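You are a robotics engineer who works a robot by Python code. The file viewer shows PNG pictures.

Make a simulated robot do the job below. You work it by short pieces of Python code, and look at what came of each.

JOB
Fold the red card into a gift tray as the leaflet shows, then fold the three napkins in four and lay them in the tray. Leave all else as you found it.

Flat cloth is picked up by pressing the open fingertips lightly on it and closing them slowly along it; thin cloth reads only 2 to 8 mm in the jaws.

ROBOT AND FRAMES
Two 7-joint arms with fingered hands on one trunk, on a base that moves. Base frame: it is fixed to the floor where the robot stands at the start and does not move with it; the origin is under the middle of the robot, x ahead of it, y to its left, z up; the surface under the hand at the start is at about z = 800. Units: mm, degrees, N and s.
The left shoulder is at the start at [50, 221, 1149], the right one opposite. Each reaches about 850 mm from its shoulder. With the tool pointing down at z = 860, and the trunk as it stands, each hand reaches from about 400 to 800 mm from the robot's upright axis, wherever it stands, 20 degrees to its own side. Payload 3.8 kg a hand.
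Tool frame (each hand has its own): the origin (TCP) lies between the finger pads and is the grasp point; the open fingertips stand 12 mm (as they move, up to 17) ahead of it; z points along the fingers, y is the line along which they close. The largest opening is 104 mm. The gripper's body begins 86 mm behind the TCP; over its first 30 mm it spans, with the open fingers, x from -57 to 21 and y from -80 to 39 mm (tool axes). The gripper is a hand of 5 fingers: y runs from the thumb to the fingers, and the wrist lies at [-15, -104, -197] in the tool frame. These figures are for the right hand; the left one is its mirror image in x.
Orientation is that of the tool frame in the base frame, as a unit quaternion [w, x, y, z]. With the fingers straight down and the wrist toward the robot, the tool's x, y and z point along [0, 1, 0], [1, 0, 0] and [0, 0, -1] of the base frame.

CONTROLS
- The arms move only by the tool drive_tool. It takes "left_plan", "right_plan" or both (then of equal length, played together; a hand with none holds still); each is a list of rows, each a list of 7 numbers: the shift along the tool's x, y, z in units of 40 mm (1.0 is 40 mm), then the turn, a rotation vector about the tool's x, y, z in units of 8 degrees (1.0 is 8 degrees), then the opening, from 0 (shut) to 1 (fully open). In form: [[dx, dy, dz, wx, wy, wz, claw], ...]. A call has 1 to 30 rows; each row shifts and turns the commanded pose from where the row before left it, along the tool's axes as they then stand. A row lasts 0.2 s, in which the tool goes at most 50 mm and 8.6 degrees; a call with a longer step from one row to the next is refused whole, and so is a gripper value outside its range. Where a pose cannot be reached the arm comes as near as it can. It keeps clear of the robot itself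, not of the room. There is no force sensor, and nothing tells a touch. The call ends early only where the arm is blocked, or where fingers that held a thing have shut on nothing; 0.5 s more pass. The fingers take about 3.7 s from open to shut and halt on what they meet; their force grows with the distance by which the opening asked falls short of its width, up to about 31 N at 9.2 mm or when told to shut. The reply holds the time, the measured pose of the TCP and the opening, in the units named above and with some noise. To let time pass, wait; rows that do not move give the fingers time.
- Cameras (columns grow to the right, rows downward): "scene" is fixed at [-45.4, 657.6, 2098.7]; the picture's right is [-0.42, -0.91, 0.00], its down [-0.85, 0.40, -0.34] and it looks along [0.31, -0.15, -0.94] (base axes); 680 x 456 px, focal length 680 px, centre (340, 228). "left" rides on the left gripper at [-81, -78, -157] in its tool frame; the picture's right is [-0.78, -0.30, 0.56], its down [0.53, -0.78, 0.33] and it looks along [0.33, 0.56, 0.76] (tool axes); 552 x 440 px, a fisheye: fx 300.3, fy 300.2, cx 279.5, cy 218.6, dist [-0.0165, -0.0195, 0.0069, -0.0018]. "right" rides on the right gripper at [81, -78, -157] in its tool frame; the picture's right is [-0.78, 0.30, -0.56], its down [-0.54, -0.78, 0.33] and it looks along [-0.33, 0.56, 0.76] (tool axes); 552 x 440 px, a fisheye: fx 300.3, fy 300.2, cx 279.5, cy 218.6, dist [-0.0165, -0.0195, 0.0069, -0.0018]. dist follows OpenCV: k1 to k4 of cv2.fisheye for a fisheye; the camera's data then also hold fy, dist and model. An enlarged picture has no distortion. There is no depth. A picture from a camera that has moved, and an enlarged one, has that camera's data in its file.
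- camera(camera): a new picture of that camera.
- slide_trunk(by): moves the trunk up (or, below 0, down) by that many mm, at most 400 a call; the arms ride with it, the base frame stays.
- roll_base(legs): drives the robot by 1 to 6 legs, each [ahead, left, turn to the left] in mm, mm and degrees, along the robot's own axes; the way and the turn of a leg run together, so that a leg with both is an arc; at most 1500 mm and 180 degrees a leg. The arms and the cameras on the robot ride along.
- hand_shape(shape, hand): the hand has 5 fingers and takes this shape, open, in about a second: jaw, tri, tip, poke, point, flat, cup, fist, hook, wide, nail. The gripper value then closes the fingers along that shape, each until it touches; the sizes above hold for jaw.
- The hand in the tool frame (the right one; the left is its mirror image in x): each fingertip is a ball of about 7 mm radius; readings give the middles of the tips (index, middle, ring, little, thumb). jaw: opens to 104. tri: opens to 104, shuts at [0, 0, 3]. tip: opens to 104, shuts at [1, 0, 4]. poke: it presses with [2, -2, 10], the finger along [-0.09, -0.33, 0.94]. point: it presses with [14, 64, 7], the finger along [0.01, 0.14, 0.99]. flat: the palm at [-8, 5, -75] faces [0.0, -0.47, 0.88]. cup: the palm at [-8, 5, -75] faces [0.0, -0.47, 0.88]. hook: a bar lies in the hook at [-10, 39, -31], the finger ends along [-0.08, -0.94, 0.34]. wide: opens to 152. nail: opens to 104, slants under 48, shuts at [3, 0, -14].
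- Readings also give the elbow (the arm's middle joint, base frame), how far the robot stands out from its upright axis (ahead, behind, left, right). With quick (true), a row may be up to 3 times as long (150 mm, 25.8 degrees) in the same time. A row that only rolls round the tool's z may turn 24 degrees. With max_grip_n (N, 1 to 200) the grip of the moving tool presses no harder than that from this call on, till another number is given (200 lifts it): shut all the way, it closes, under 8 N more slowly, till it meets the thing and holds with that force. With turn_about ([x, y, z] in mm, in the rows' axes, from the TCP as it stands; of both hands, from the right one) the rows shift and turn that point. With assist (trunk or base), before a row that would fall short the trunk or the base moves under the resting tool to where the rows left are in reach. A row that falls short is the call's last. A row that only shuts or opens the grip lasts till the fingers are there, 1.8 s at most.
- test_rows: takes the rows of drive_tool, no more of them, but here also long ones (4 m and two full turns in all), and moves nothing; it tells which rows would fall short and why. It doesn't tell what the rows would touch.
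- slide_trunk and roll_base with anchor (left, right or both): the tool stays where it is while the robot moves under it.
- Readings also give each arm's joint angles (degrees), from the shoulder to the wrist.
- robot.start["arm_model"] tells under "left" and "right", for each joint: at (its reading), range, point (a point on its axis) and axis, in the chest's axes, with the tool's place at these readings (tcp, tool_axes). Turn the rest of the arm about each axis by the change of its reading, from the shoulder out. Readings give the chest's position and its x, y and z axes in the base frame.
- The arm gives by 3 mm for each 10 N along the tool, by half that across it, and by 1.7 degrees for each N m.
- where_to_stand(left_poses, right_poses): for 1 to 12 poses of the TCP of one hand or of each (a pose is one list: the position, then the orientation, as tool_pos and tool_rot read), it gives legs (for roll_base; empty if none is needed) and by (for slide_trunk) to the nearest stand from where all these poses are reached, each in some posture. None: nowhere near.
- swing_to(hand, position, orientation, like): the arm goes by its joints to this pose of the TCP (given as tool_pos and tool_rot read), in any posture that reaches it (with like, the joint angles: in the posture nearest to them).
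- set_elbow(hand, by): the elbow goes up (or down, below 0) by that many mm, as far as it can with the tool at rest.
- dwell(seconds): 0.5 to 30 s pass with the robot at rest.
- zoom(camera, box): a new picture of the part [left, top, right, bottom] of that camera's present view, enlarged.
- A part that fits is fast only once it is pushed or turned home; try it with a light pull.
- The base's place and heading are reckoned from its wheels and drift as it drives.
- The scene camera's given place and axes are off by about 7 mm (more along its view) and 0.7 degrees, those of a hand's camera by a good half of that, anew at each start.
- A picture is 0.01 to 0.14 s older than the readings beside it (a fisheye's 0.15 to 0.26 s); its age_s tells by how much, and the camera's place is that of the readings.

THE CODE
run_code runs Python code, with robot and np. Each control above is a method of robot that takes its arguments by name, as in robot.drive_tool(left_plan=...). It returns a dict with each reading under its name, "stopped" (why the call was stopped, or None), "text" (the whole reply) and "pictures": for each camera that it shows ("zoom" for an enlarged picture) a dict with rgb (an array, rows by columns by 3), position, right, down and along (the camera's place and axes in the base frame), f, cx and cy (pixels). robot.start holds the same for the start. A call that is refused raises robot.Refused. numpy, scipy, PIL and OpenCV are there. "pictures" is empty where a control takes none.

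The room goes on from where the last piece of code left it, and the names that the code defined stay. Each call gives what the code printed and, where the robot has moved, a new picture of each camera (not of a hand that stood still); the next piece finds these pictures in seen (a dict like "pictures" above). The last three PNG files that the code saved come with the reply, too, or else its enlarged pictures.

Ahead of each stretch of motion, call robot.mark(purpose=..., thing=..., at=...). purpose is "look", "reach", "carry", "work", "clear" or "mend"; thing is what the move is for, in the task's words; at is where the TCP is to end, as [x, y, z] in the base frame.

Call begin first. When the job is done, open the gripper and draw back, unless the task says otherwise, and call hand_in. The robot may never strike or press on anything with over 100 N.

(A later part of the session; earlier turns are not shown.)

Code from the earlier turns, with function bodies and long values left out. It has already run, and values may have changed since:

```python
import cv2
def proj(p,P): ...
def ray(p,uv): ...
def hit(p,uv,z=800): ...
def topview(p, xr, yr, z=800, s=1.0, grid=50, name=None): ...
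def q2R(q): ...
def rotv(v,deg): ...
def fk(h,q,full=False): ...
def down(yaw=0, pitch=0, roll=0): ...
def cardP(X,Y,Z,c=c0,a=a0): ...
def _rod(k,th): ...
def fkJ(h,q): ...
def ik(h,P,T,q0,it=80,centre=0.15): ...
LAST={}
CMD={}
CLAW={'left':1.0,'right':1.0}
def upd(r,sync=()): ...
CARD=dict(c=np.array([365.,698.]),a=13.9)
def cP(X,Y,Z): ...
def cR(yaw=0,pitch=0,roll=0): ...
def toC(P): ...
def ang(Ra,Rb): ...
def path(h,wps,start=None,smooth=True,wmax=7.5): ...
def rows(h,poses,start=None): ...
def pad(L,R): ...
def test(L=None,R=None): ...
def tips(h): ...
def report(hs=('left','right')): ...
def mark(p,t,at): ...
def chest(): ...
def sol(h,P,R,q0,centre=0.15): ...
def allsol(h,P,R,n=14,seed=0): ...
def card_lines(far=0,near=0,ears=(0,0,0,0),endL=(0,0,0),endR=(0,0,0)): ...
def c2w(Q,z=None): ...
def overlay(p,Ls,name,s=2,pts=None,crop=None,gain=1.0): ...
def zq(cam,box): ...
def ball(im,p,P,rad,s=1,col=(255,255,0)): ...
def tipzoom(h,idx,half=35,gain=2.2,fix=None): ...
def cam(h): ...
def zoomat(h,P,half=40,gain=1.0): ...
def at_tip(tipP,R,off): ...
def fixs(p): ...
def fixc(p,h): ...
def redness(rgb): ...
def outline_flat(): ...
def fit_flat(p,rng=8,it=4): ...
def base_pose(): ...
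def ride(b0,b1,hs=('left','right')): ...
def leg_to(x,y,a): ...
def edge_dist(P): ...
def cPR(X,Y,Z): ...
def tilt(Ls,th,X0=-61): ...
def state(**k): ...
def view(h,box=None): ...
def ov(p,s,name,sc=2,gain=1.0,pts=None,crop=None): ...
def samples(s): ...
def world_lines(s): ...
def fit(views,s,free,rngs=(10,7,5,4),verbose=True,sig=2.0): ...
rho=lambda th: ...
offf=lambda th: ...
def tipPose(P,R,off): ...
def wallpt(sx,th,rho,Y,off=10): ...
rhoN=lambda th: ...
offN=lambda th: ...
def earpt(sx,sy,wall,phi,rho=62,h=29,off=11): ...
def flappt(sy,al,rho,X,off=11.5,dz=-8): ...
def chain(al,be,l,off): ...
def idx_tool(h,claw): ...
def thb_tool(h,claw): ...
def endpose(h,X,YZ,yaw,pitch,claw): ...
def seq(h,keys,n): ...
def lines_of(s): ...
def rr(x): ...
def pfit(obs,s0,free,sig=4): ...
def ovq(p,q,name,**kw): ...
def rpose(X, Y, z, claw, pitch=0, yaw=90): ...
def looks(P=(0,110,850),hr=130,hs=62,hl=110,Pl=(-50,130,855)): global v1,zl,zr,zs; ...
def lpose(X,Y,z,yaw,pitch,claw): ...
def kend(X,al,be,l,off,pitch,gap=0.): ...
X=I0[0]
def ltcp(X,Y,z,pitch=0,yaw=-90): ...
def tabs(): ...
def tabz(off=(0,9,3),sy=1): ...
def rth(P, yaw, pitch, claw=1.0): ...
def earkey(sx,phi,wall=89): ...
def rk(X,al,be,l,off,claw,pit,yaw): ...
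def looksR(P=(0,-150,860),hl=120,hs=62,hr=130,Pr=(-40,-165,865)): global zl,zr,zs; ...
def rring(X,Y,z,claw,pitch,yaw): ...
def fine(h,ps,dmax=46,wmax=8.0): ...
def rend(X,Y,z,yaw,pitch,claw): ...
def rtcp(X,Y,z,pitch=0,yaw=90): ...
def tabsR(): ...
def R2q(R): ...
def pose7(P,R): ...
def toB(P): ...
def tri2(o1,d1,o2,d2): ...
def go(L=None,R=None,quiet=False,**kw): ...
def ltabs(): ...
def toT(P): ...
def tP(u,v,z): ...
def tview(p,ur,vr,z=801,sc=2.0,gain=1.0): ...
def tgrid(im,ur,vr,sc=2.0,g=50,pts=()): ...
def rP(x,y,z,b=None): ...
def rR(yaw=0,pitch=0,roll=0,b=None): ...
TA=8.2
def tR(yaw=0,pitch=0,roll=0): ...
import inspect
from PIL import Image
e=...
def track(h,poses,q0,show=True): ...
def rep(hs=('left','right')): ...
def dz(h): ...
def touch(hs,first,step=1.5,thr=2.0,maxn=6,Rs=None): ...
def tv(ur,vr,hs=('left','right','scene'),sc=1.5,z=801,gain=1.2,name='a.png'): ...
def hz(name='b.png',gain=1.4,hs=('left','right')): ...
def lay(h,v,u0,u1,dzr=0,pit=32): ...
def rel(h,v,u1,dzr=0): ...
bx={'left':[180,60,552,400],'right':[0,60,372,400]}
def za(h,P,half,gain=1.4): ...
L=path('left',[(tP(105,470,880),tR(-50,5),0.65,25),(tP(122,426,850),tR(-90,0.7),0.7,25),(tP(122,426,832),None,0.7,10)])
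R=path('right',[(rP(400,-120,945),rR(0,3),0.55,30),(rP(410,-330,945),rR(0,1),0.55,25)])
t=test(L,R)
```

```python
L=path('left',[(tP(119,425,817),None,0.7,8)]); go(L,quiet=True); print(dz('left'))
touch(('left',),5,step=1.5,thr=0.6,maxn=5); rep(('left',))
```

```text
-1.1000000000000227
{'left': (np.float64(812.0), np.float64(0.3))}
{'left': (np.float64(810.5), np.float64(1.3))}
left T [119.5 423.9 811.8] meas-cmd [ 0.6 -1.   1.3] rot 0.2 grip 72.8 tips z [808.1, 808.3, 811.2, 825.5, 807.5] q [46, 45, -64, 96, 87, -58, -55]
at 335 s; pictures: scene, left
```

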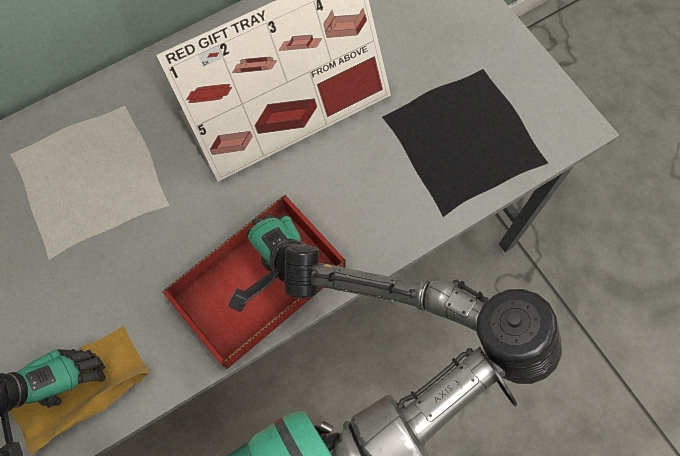

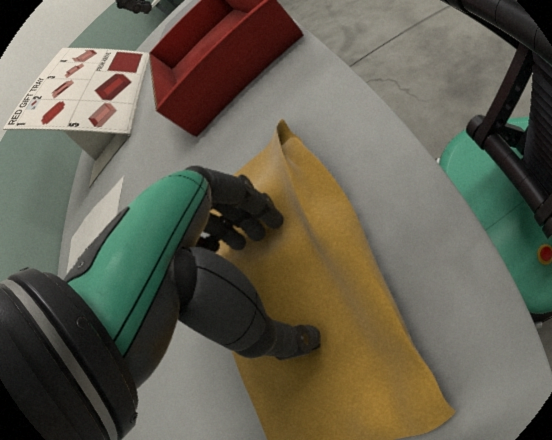

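```python
PL=CMD['left'][0].copy()
mark('work','yellow napkin',PL)
L=path('left',[(PL,None,0.3,4,9)],smooth=False)
go(L,quiet=True,max_grip_n=14); rep(('left',)); print(LAST['left_fingertips'])
tv((-20,260),(250,620),hs=('left','scene'),sc=2)
Image.fromarray(np.clip(view('left',[180,90,530,440])['rgb']*1.4,0,255).astype(np.uint8)).save('b.png')
```

```text
left T [119.3 423.4 811.5] meas-cmd [ 0.5 -1.5  1. ] rot 0.3 grip 24.1 tips z [808.7, 808.2, 810.7, 824.0, 808.8] q [46, 45, -64, 96, 88, -58, -55]
[[-6.7, 17.9, 3.1], [10.9, 20.5, 3.7], [27.7, 15.5, 1.0], [42.4, 17.5, -12.2], [0.4, -15.5, 2.4]]
at 340 s; pictures: scene, left, a.png, b.png
```

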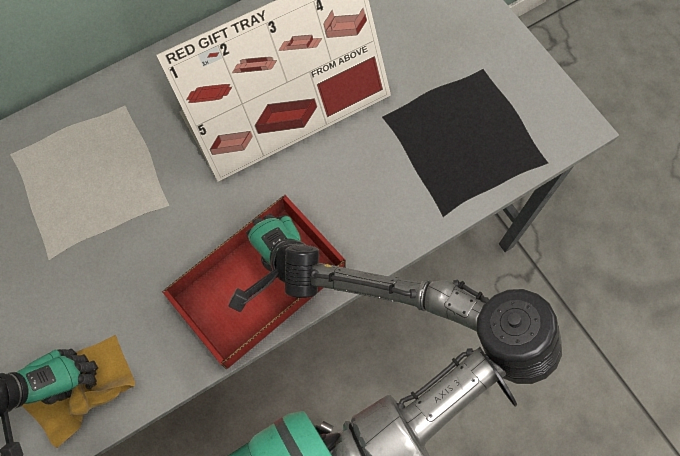

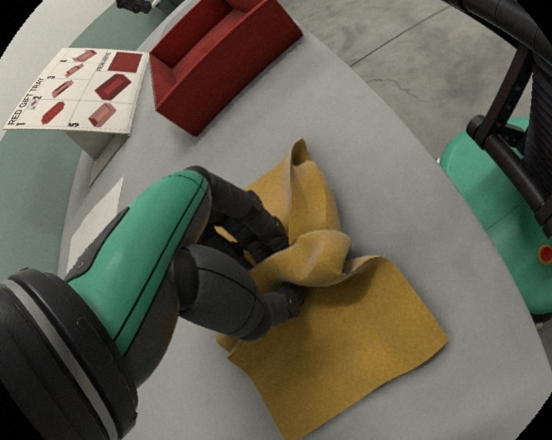

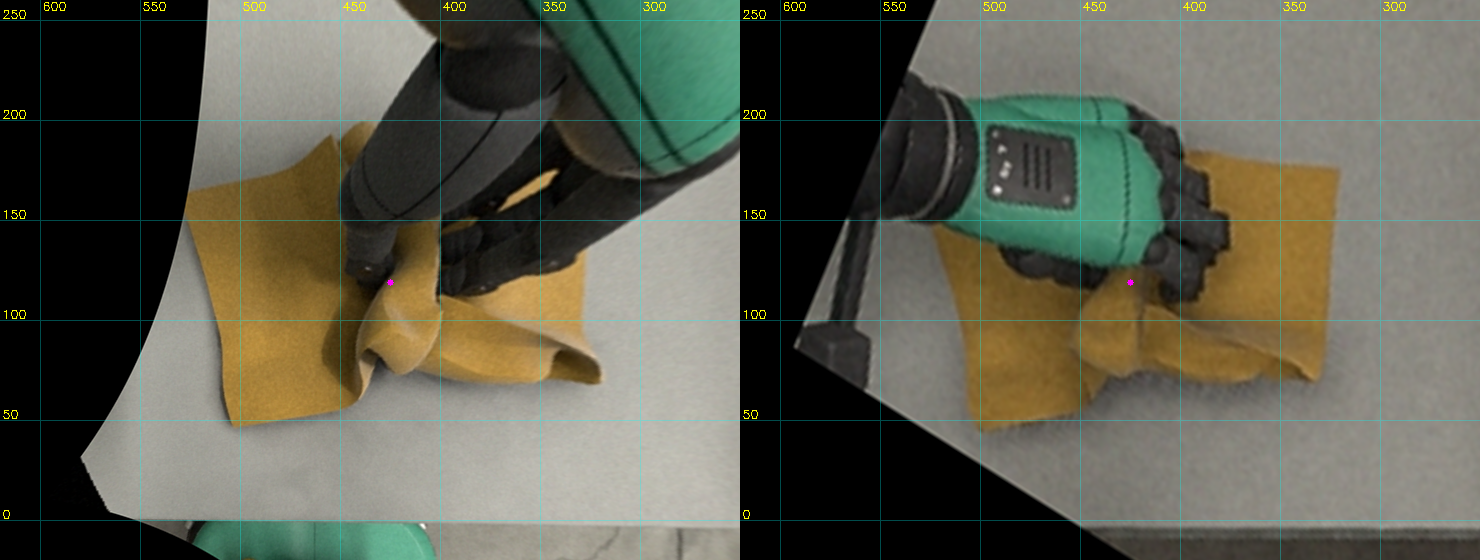

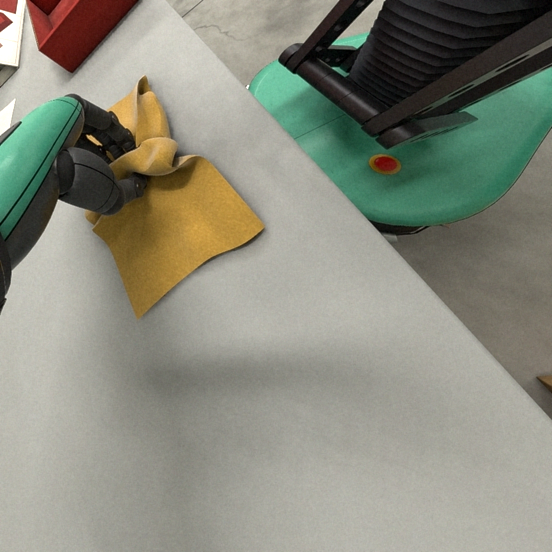

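```python
CLAW['left']=0.22
L=path('left',[(PL,None,0,4,5),(PL,None,0,4,2),(PL+[0,0,15],None,0,8),(PL+[0,0,135],None,0,22)],smooth=False)
mark('work','yellow napkin',PL+[0,0,135])
go(L,quiet=True,max_grip_n=14); rep(('left',)); print(LAST['left_fingertips'])
Image.fromarray(np.hstack([za('left',tP(119,425,890),90),za('right',tP(119,425,890),80,1.6)])).save('a.png')
Image.fromarray(view('scene',[0,280,176,456])['rgb']).save('b.png')
```

```text
left T [119.5 424.2 945.1] meas-cmd [ 0.6 -0.7 -0.4] rot 0.1 grip 9.8 tips z [941.6, 942.7, 944.6, 957.3, 944.8] q [56, 49, -59, 108, 93, -69, -43]
[[-6.2, 10.8, 3.6], [11.5, 11.2, 2.5], [27.0, 8.6, 0.6], [43.2, 9.2, -12.1], [0.3, -4.2, 0.2]]
at 344 s; pictures: scene, left, a.png, b.png
```

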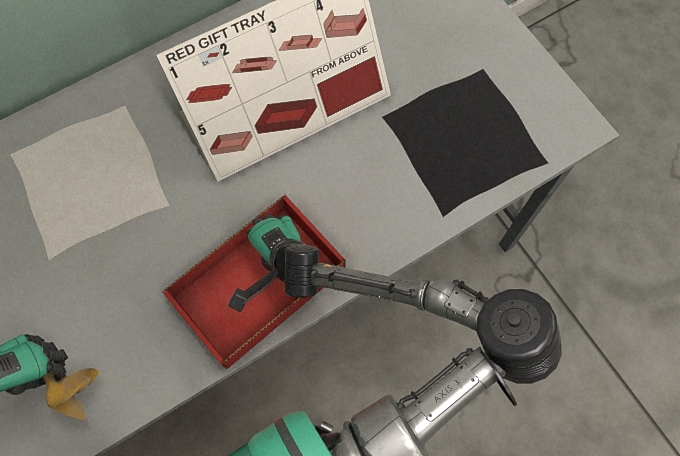

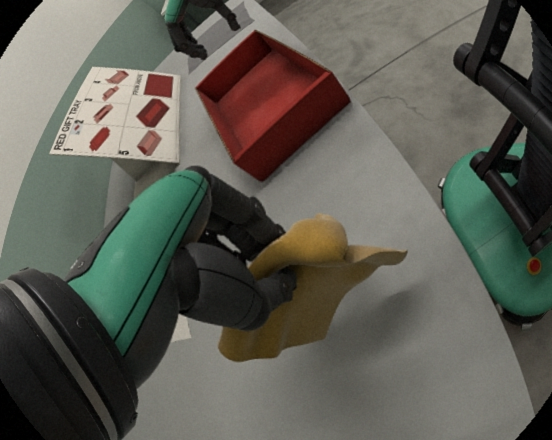

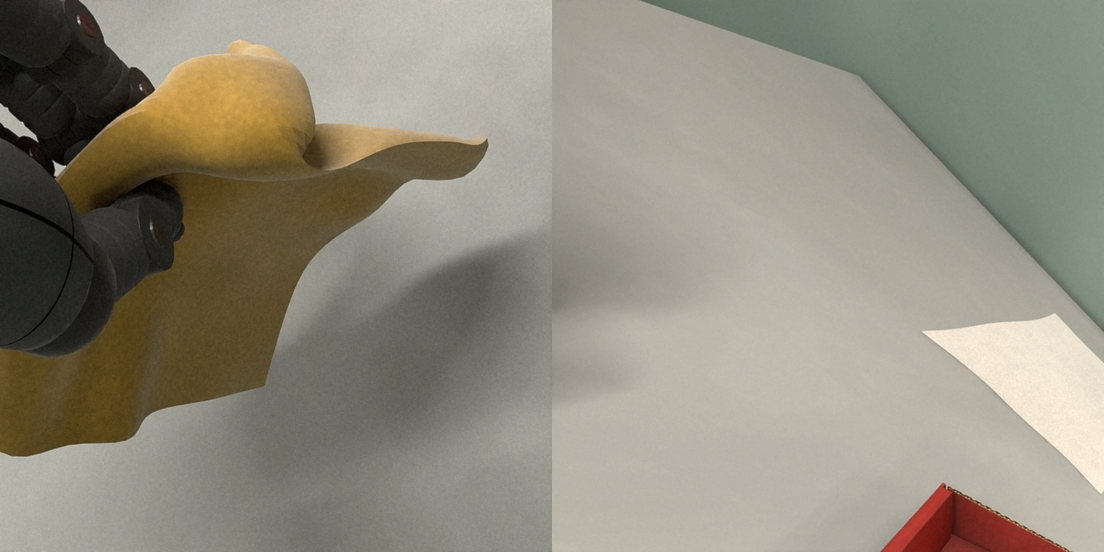

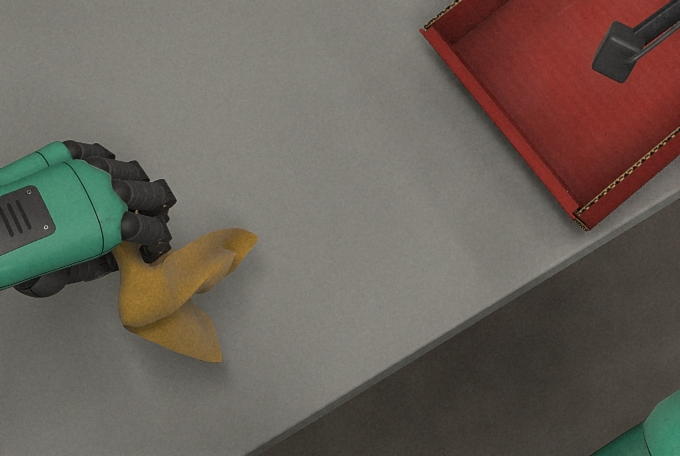

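```python
mark('carry','yellow napkin',cP(0,-70,995))
L=path('left',[(tP(119,400,995),tR(-85,3),0,25)])
go(L,quiet=True)
r=robot.roll_base(legs=[leg_to(*np.r_[tP(-310,90,0)[:2],TA])]); upd(r,('left','right')); print(r['stopped'],base_pose())
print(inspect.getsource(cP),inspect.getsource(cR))
L=path('left',[(cP(0,-70,992),cR(-90,5),0,28)])
t=test(L)
if 'fall short' not in t['text']: go(L,quiet=True)
rep()
def cview(h,z,xr=(-130,130),yr=(-200,200),sc=2,gain=1.4):
    p=view(h); X=np.arange(xr[1],xr[0],-1/sc); Y=np.arange(yr[1],yr[0],-1/sc); XX,YY=np.meshgrid(X,Y,indexing='ij')
    o=cP(0,0,z); ex=cP(1,0,z)-o; ey=cP(0,1,z)-o
    P=(o+XX[...,None]*ex+YY[...,None]*ey).reshape(-1,3); uv=proj(p,P)-0.5; uv[((P-p['position'])@p['along'])<5]=-10
    im=cv2.remap(p['rgb'],uv[:,0].reshape(XX.shape).astype(np.float32),uv[:,1].reshape(XX.shape).astype(np.float32),cv2.INTER_CUBIC)
    return tgrid(np.clip(im*gain,0,255).astype(np.uint8),xr,yr,sc,50)
Image.fromarray(np.vstack([np.hstack([cview(h,z) for h in('left','right')]) for z in (866,803)])).save('a.png')
```

```text
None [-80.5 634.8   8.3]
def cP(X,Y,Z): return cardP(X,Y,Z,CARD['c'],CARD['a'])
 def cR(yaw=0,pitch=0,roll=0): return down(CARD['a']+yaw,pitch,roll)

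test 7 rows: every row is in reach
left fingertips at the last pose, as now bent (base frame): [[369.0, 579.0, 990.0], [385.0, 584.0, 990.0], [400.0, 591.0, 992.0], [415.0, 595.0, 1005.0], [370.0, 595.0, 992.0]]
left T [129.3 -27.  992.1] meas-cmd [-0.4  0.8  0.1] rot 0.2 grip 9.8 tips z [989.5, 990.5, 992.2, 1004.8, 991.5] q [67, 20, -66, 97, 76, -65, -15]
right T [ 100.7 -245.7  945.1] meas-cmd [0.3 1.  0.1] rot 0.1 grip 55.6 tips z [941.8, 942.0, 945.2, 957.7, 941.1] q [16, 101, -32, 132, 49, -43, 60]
at 350 s; pictures: scene, right, left, a.png
```

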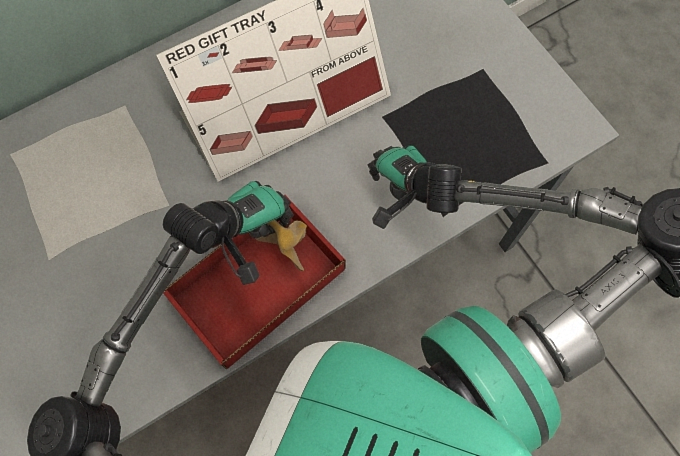

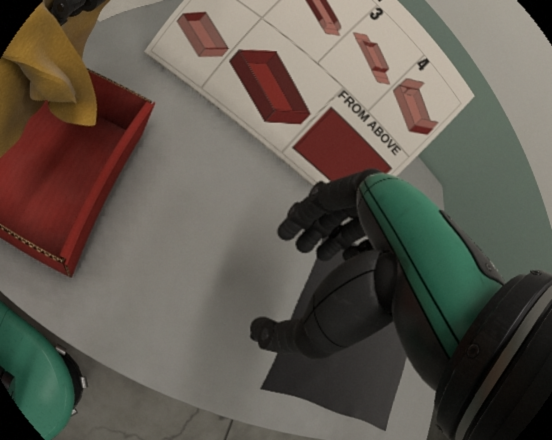

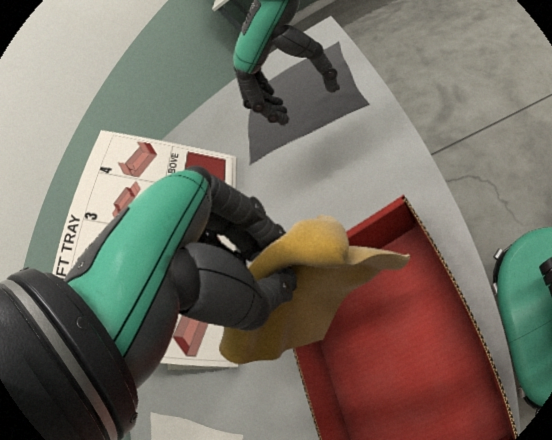

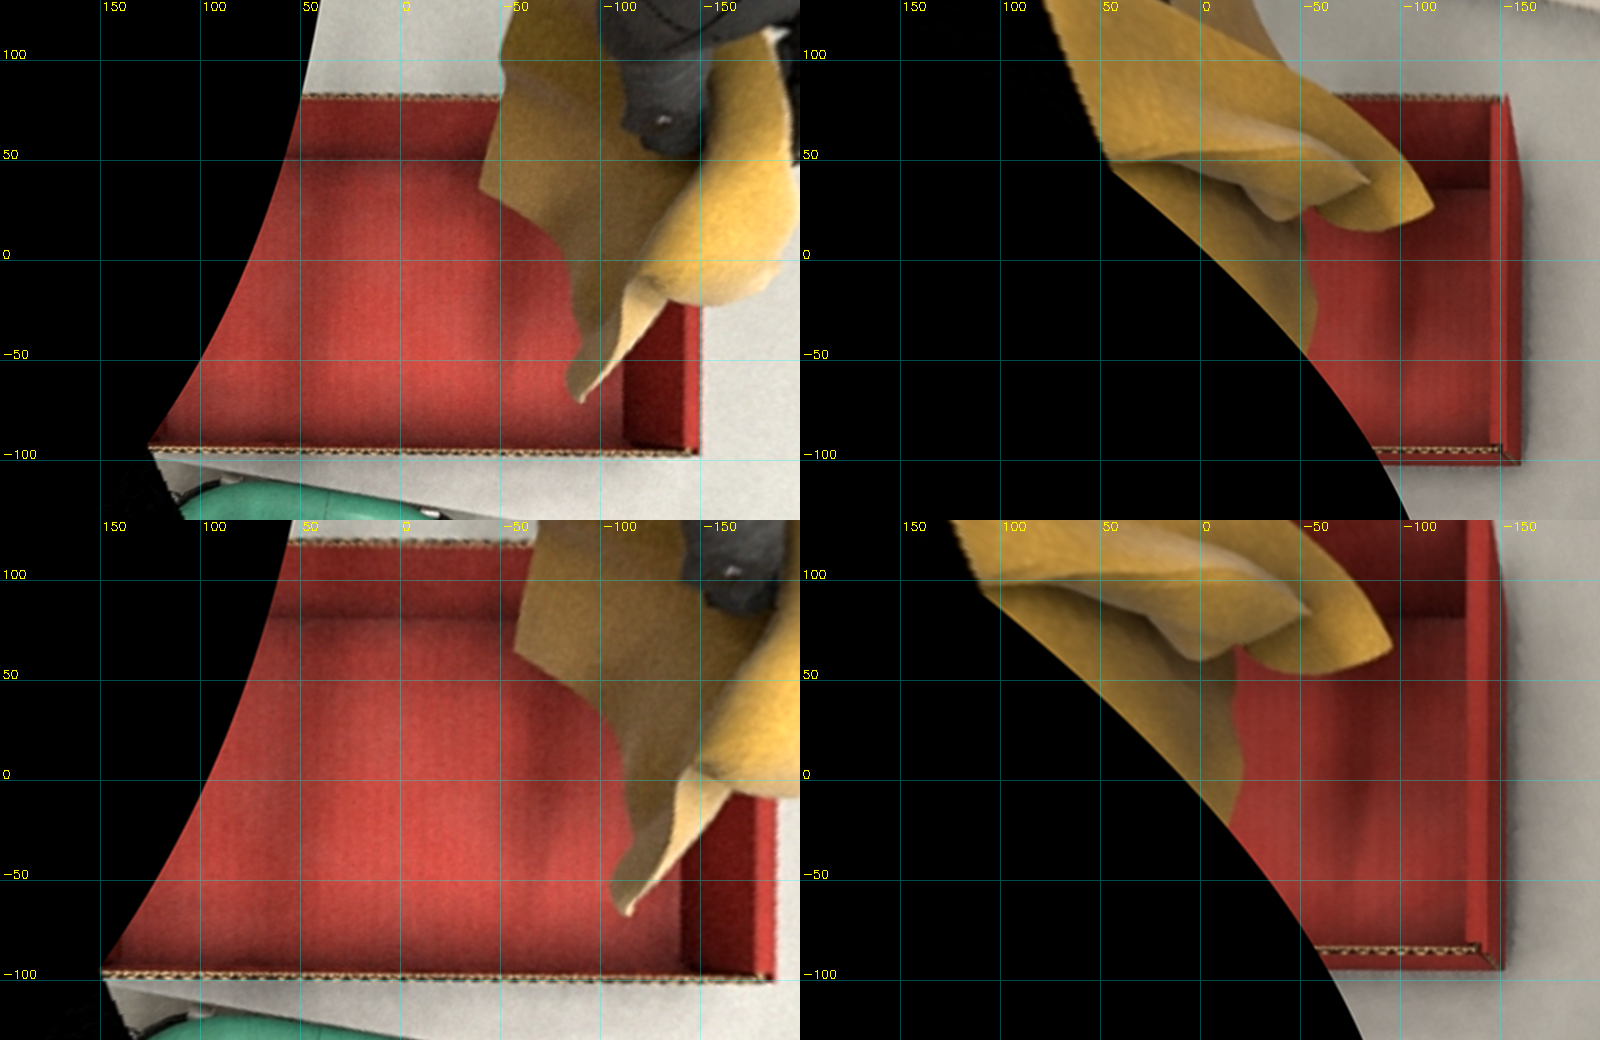

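```python
CARD['c']=cP(-6.5,-2,0)[:2] if len(CARD['c'])==2 else cP(-6.5,-2,CARD['c'][2])
print(CARD)
def tri(obs):
    A=np.zeros((3,3)); b=np.zeros(3); rs=[]
    for p,uv in obs:
        d=np.array(ray(p,np.array([uv],float))).reshape(-1)[:3]; d=d/np.linalg.norm(d); M=np.eye(3)-np.outer(d,d); A+=M; b+=M@p['position']; rs.append((M,p['position']))
    X=np.linalg.solve(A,b); return X,[round(float(np.linalg.norm(M@(X-o))),1) for M,o in rs]
ps={h:view(h) for h in('left','right','scene')}
X,e=tri([(ps['left'],(409,258)),(ps['scene'],(303,269))]); print('near tip',toC(X),e)
X,e=tri([(ps['right'],(95,124)),(ps['scene'],(298,221))]); print('right tip',toC(X),e)
print('tcp',toC(CMD['left'][0]))
Image.fromarray(np.hstack([np.clip(view('right',[0,0,170,170])['rgb']*1.8,0,255).astype(np.uint8)])).save('a.png')
Image.fromarray(view('scene',[220,170,350,300])['rgb']).save('b.png')
```

```text
{'c': array([345.03564578, 652.98989969]), 'a': np.float64(17.079843176396075)}
Traceback (most recent call last):
  File "code165", line 9, in <module>
    X,e=tri([(ps['left'],(409,258)),(ps['scene'],(303,269))]); print('near tip',toC(X),e)
        ~~~^^^^^^^^^^^^^^^^^^^^^^^^^^^^^^^^^^^^^^^^^^^^^^^^^^
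  File "code165", line 6, in tri
    d=np.array(ray(p,np.array([uv],float))).reshape(-1)[:3]; d=d/np.linalg.norm(d); M=np.eye(3)-np.outer(d,d); A+=M; b+=M@p['position']; rs.append((M,p['position']))
               ~~~^^^^^^^^^^^^^^^^^^^^^^^^
  File "code3", line 14, in ray
    u,v=uv
    ^^^
ValueError: not enough values to unpack (expected 2, got 1)
at 351 s; pictures: none, as the robot has not moved
```

```python
def tri(obs):
    A=np.zeros((3,3)); b=np.zeros(3); rs=[]
    for p,uv in obs:
        d=np.array(ray(p,uv),float).reshape(-1)[-3:]; d=d/np.linalg.norm(d); M=np.eye(3)-np.outer(d,d); A+=M; b+=M@p['position']; rs.append((M,p['position']))
    X=np.linalg.solve(A,b); return X,[round(float(np.linalg.norm(M@(X-o))),1) for M,o in rs]
X,e=tri([(ps['left'],(409,258)),(ps['scene'],(303,269))]); print('near tip',toC(X),e)
X,e=tri([(ps['right'],(95,124)),(ps['scene'],(298,221))]); print('right tip',toC(X),e)
print('tcp',toC(CMD['left'][0]))
Image.fromarray(np.hstack([np.clip(view('right',[0,0,170,170])['rgb']*1.8,0,255).astype(np.uint8)])).save('a.png')
Image.fromarray(view('scene',[220,170,350,300])['rgb']).save('b.png')
```

```text
near tip [-61.7 -66.8 916.5] [3.4, 3.4]
right tip [  22.4 -123.8  888.8] [5.6, 5.6]
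tcp [  6.5 -68.  992. ]
at 351 s; pictures: a.png, b.png
```

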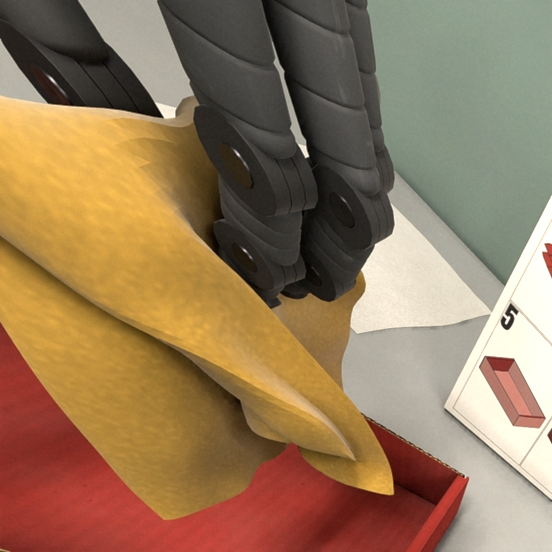

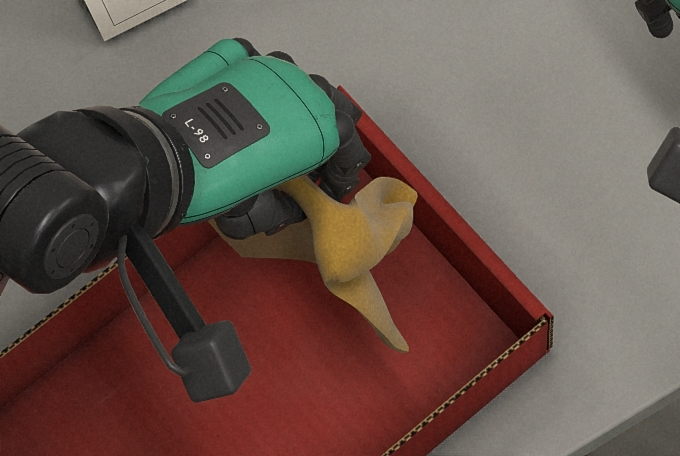

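```python
mark('carry','yellow napkin',cP(2,0,826))
L=path('left',[(cP(2,-72,925),cR(-90,8),0,22),(cP(2,-68,890),cR(-90,16),0,15),(cP(2,-40,852),cR(-90,27),0,14),(cP(2,0,826),cR(-90,35),0,13)])
t=test(L)
if 'fall short' not in t['text']: go(L,quiet=True)
rep(('left',))
Image.fromarray(np.hstack([za('left',cP(0,-50,815),100),za('right',cP(0,-50,840),85,1.8)])).save('a.png')
Image.fromarray(view('scene',[190,180,360,350])['rgb']).save('b.png')
```

```text
test 15 rows: every row is in reach
left fingertips at the last pose, as now bent (base frame): [[344.0, 643.0, 830.0], [361.0, 648.0, 830.0], [375.0, 655.0, 830.0], [388.0, 666.0, 841.0], [346.0, 658.0, 824.0]]
left T [114.7  40.8 825.6] meas-cmd [-0.2  2.1 -0.4] rot 0.2 grip 9.8 tips z [828.8, 830.0, 830.0, 840.8, 823.0] q [28, 32, -52, 89, 110, -40, -80]
at 354 s; pictures: scene, left, a.png, b.png
```

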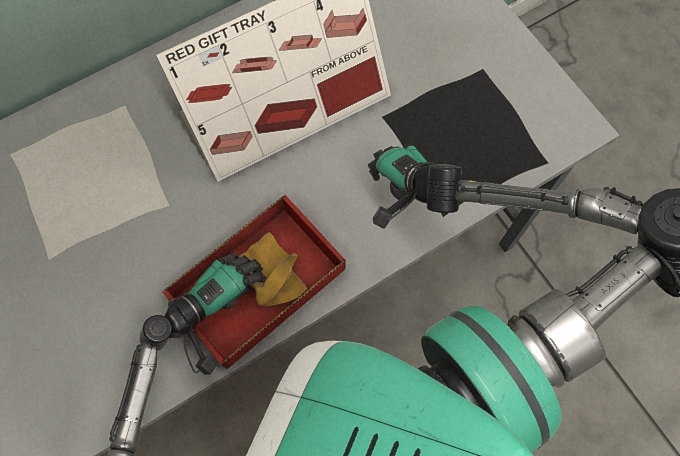

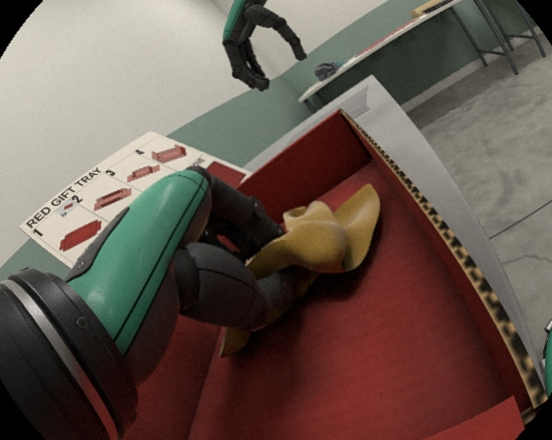

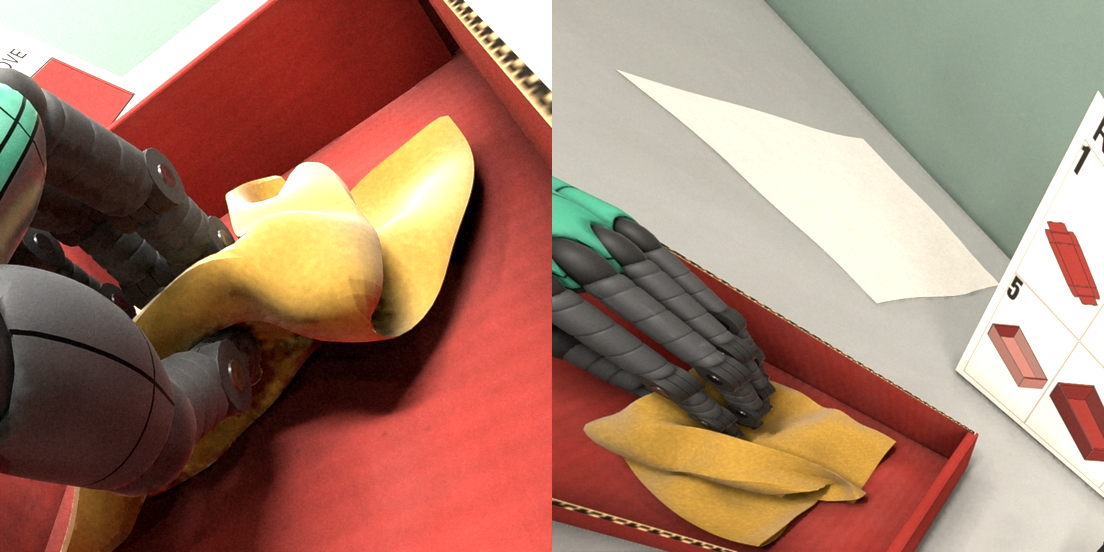

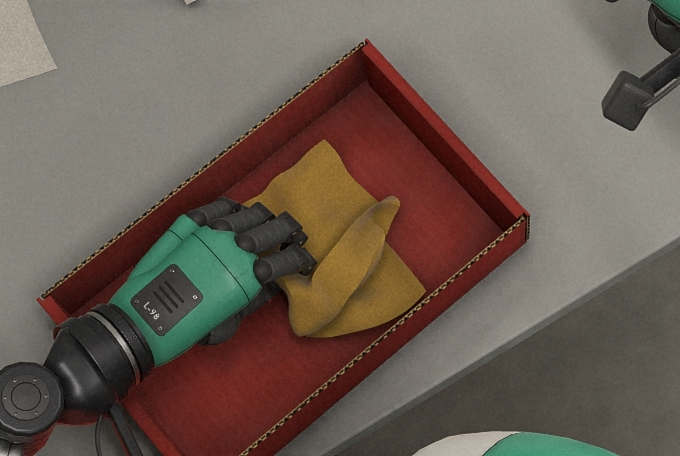

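```python
mark('clear','yellow napkin',cP(2,45,900))
L=path('left',[(cP(2,2,827),None,0.16,10,2),(cP(2,10,831),None,0.27,10,2),(cP(2,35,842),cR(-90,32),0.35,12,2),(cP(2,45,905),cR(-90,12),0.45,22,3)])
go(L,quiet=True); rep(('left',))
Image.fromarray(np.hstack([za('left',cP(0,-50,815),100,1.2),za('right',cP(0,-50,820),70,1.8)])).save('a.png')
Image.fromarray(view('scene',[190,180,360,350])['rgb']).save('b.png')
Image.fromarray(np.hstack([cview(h,808,gain=1.2) for h in('left','scene')])).save('c.png')
```

```text
left T [108.   85.5 905. ] meas-cmd [-0.   2.4  0. ] rot 0.4 grip 46.5 tips z [907.2, 907.7, 911.9, 923.8, 896.0] q [49, 44, -62, 108, 83, -50, -34]
at 357 s; pictures: scene, left, a.png, b.png, c.png
```

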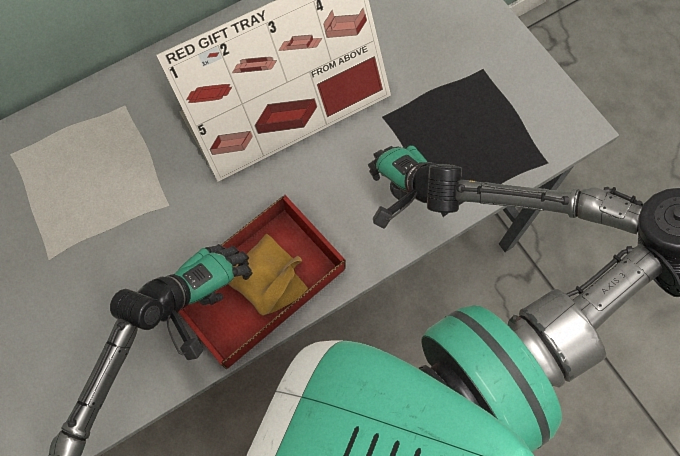

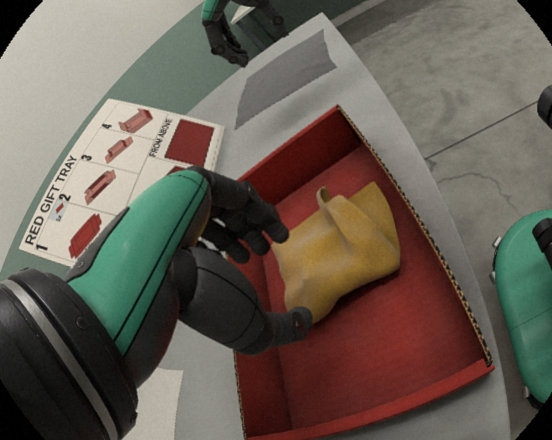

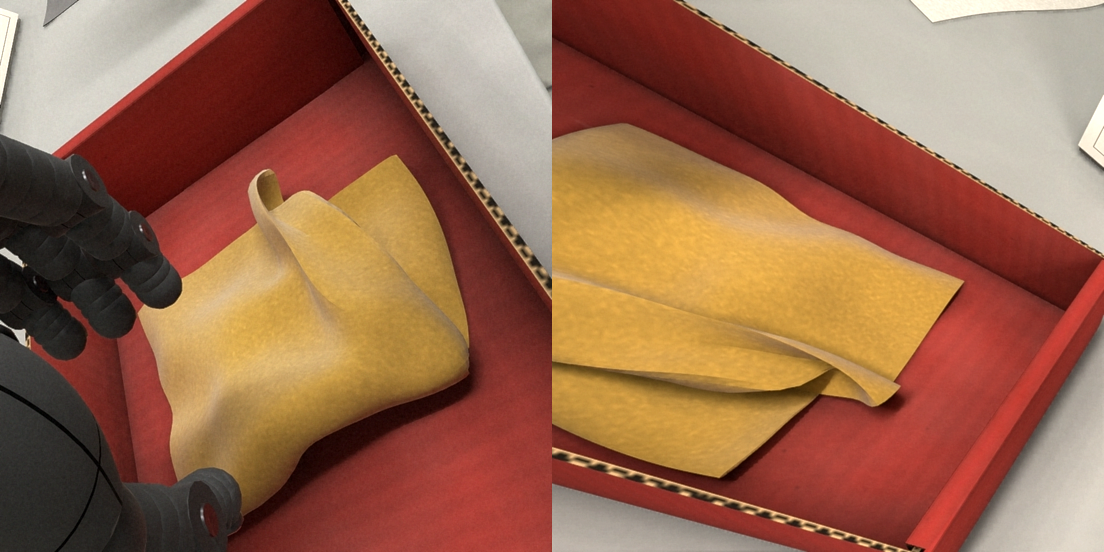

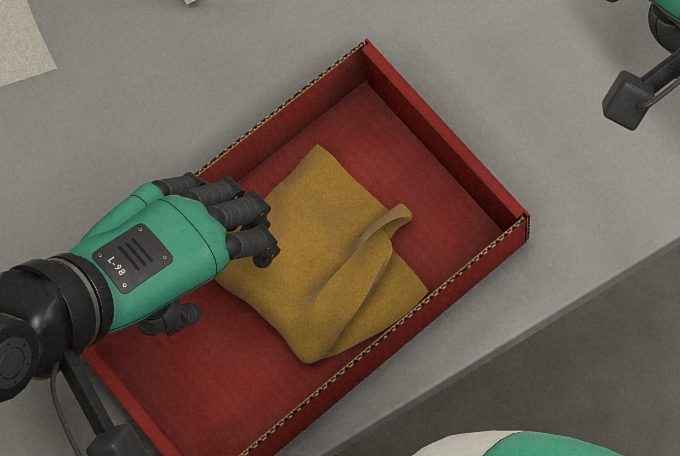

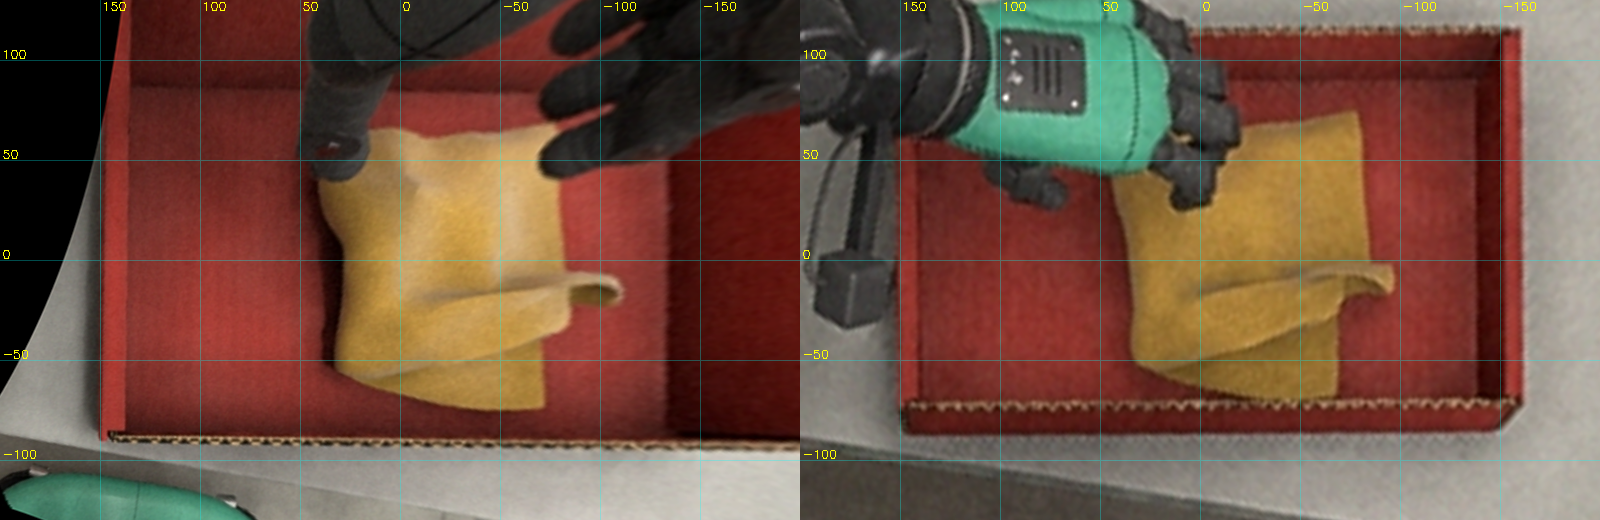

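```python
mark('mend','yellow napkin',cP(-52,-54,818))
L=path('left',[(cP(18,-50,855),cR(-90,1),0.25,28,4),(cP(17,-54,821),None,0.25,14),(cP(-20,-54,819),None,0.25,9),(cP(-53,-54,817),None,0.25,9),(cP(-53,-54,817),None,0.25,9,1)])
t=test(L)
if 'fall short' not in t['text']: go(L,quiet=True)
rep(('left',))
Image.fromarray(np.hstack([za('left',cP(-20,-50,815),110,1.2),za('right',cP(0,-50,820),70,1.8)])).save('a.png')
Image.fromarray(view('scene',[190,180,360,350])['rgb']).save('b.png')
```

```text
test 17 rows: every row is in reach
left fingertips at the last pose, as now bent (base frame): [[313.0, 557.0, 813.0], [330.0, 561.0, 813.0], [345.0, 566.0, 817.0], [361.0, 569.0, 829.0], [301.0, 617.0, 813.0]]
left T [ 69.1 -21.1 817.1] meas-cmd [0.2 2.2 0.1] rot 0.3 grip 27.6 tips z [814.0, 813.6, 818.0, 829.1, 815.0] q [50, 22, -76, 96, 60, -52, -15]
at 361 s; pictures: scene, left, a.png, b.png
```

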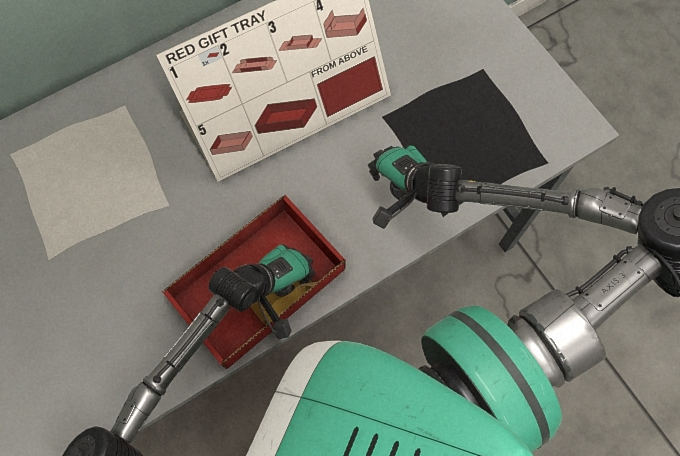

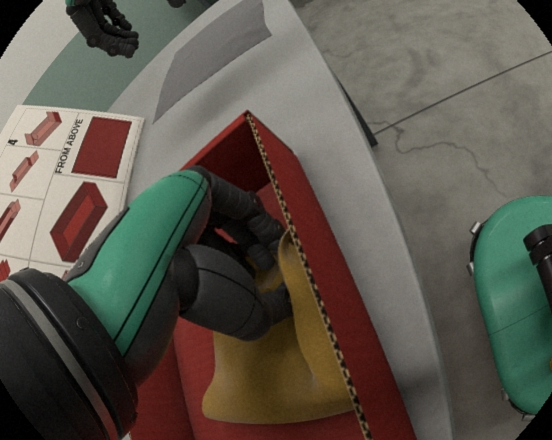

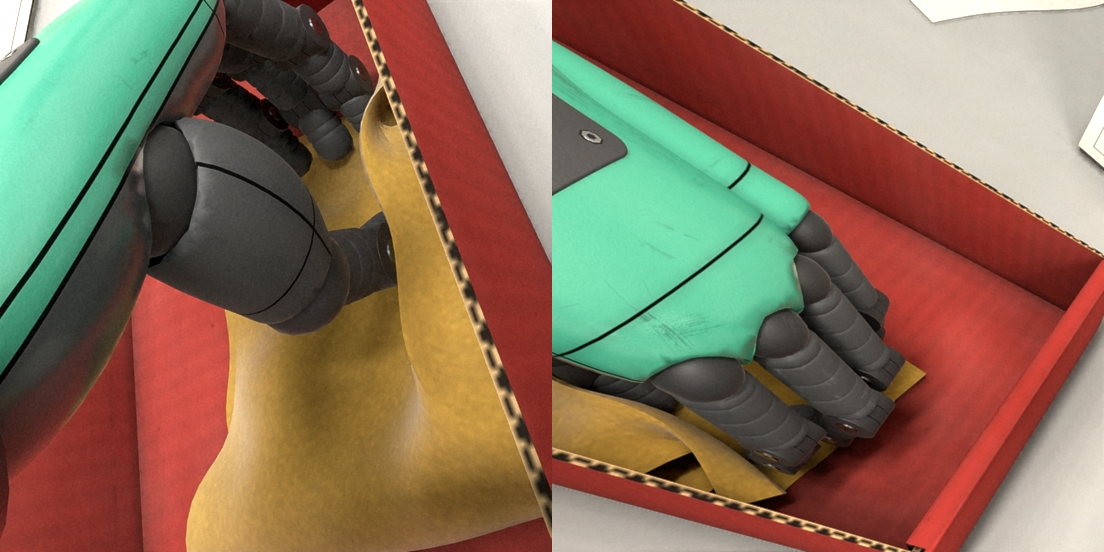

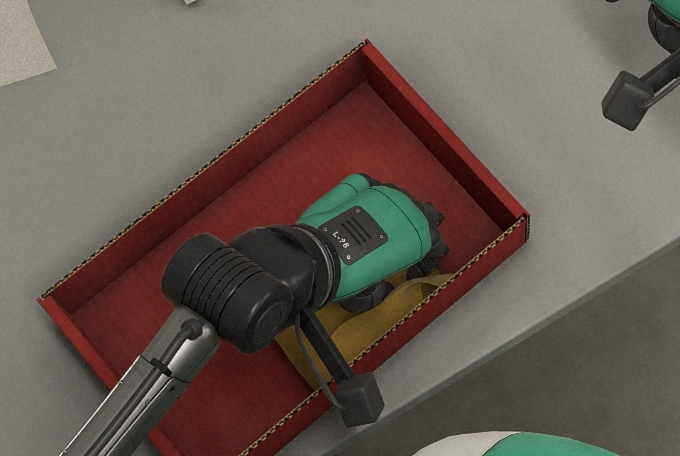

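```python
mark('mend','yellow napkin',cP(0,-30,900))
L=path('left',[(cP(-50,-54,835),None,0.25,10),(cP(-10,-10,905),cR(-90,5),0.4,25)])
go(L,quiet=True); rep(('left',))
Image.fromarray(np.hstack([za('left',cP(-20,-50,815),110,1.2),za('right',cP(-20,-50,820),70,1.8)])).save('a.png')
Image.fromarray(view('scene',[190,180,360,350])['rgb']).save('b.png')
Image.fromarray(np.hstack([cview(h,808,gain=1.2) for h in('left','scene')])).save('c.png')
```

```text
left T [104.1  28.6 904.5] meas-cmd [-0.4  1.7 -0.5] rot 0.1 grip 42.7 tips z [903.7, 903.1, 906.9, 919.1, 899.7] q [55, 32, -68, 104, 72, -57, -21]
at 363 s; pictures: scene, left, a.png, b.png, c.png
```

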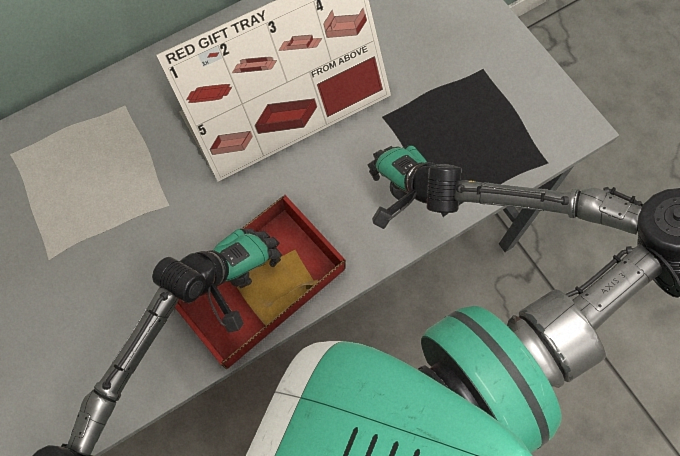

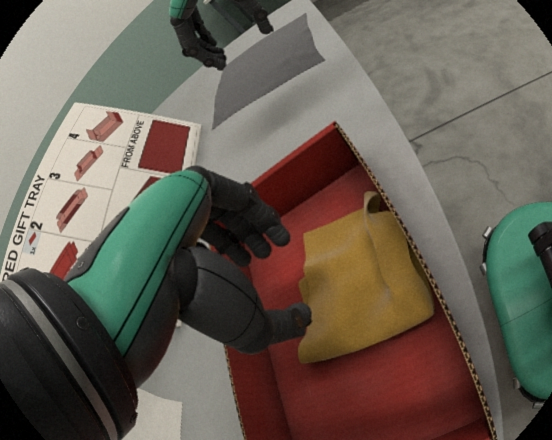

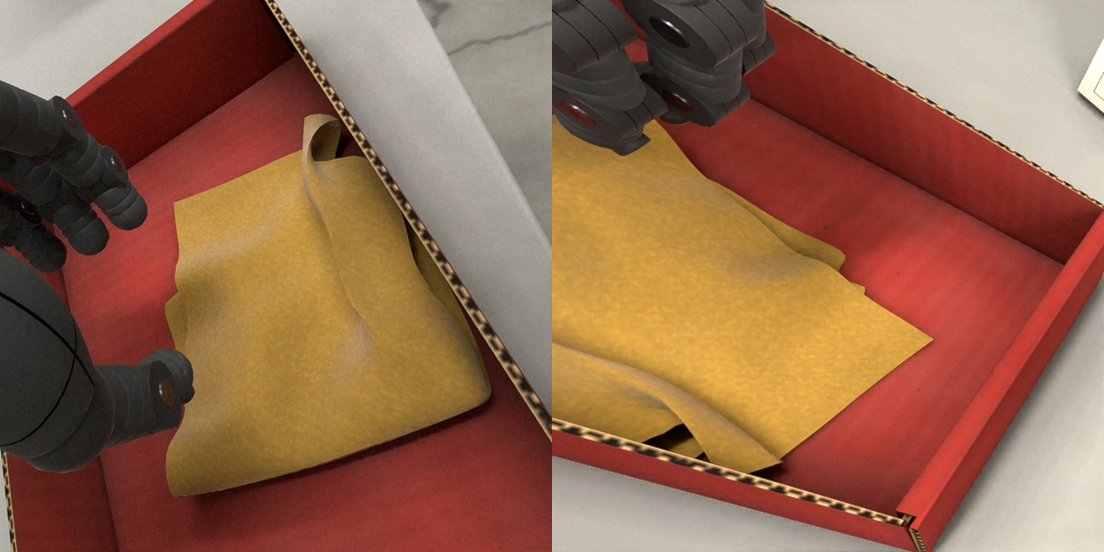

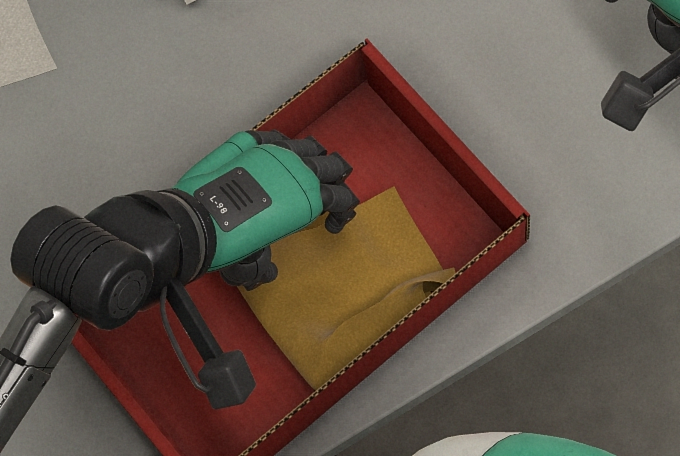

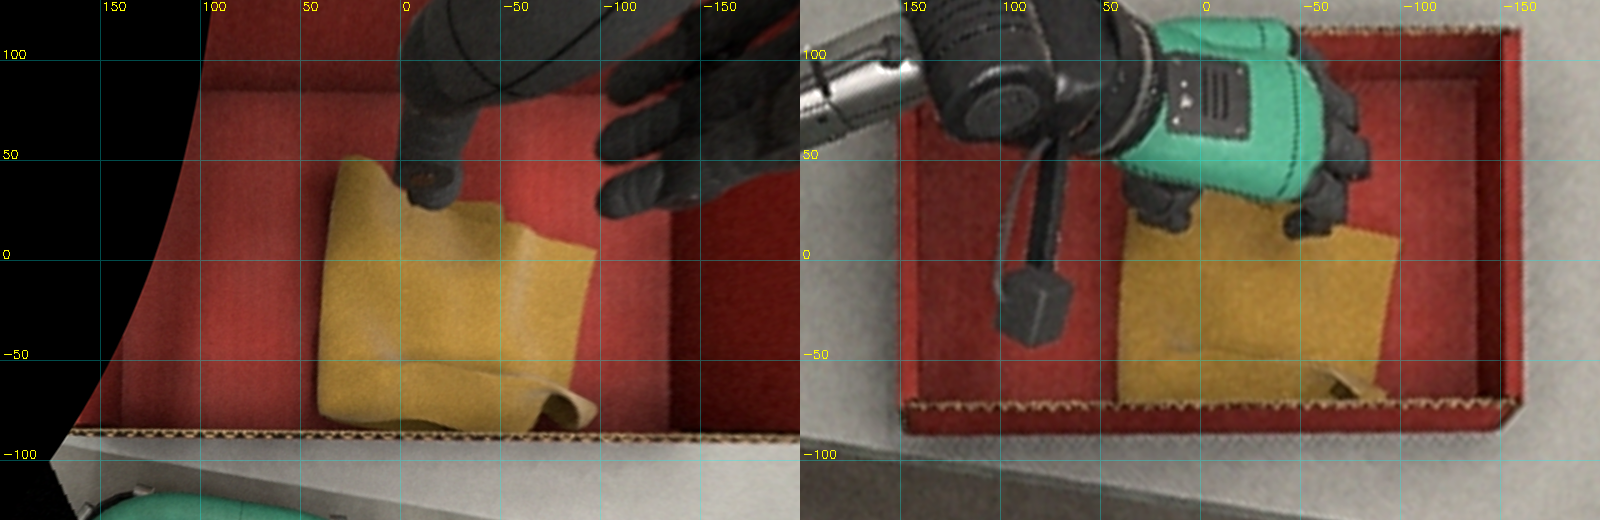

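```python
Image.fromarray(np.hstack([za('right',cP(15,-65,808),28,2.0),za('right',cP(-60,-80,815),28,2.0),za('left',cP(-60,-70,815),37,1.5)])).save('a.png')
Image.fromarray(np.hstack([za('left',cP(15,-50,810),45,1.5),za('left',cP(-65,0,815),45,1.5)])).save('b.png')
ur,vr=(330,680),(50,400)
Image.fromarray(tgrid(tview(view('scene',[0,90,190,280]),ur,vr,801,2.5),ur,vr,2.5,50)).save('c.png')
```

```text
at 363 s; pictures: a.png, b.png, c.png
```

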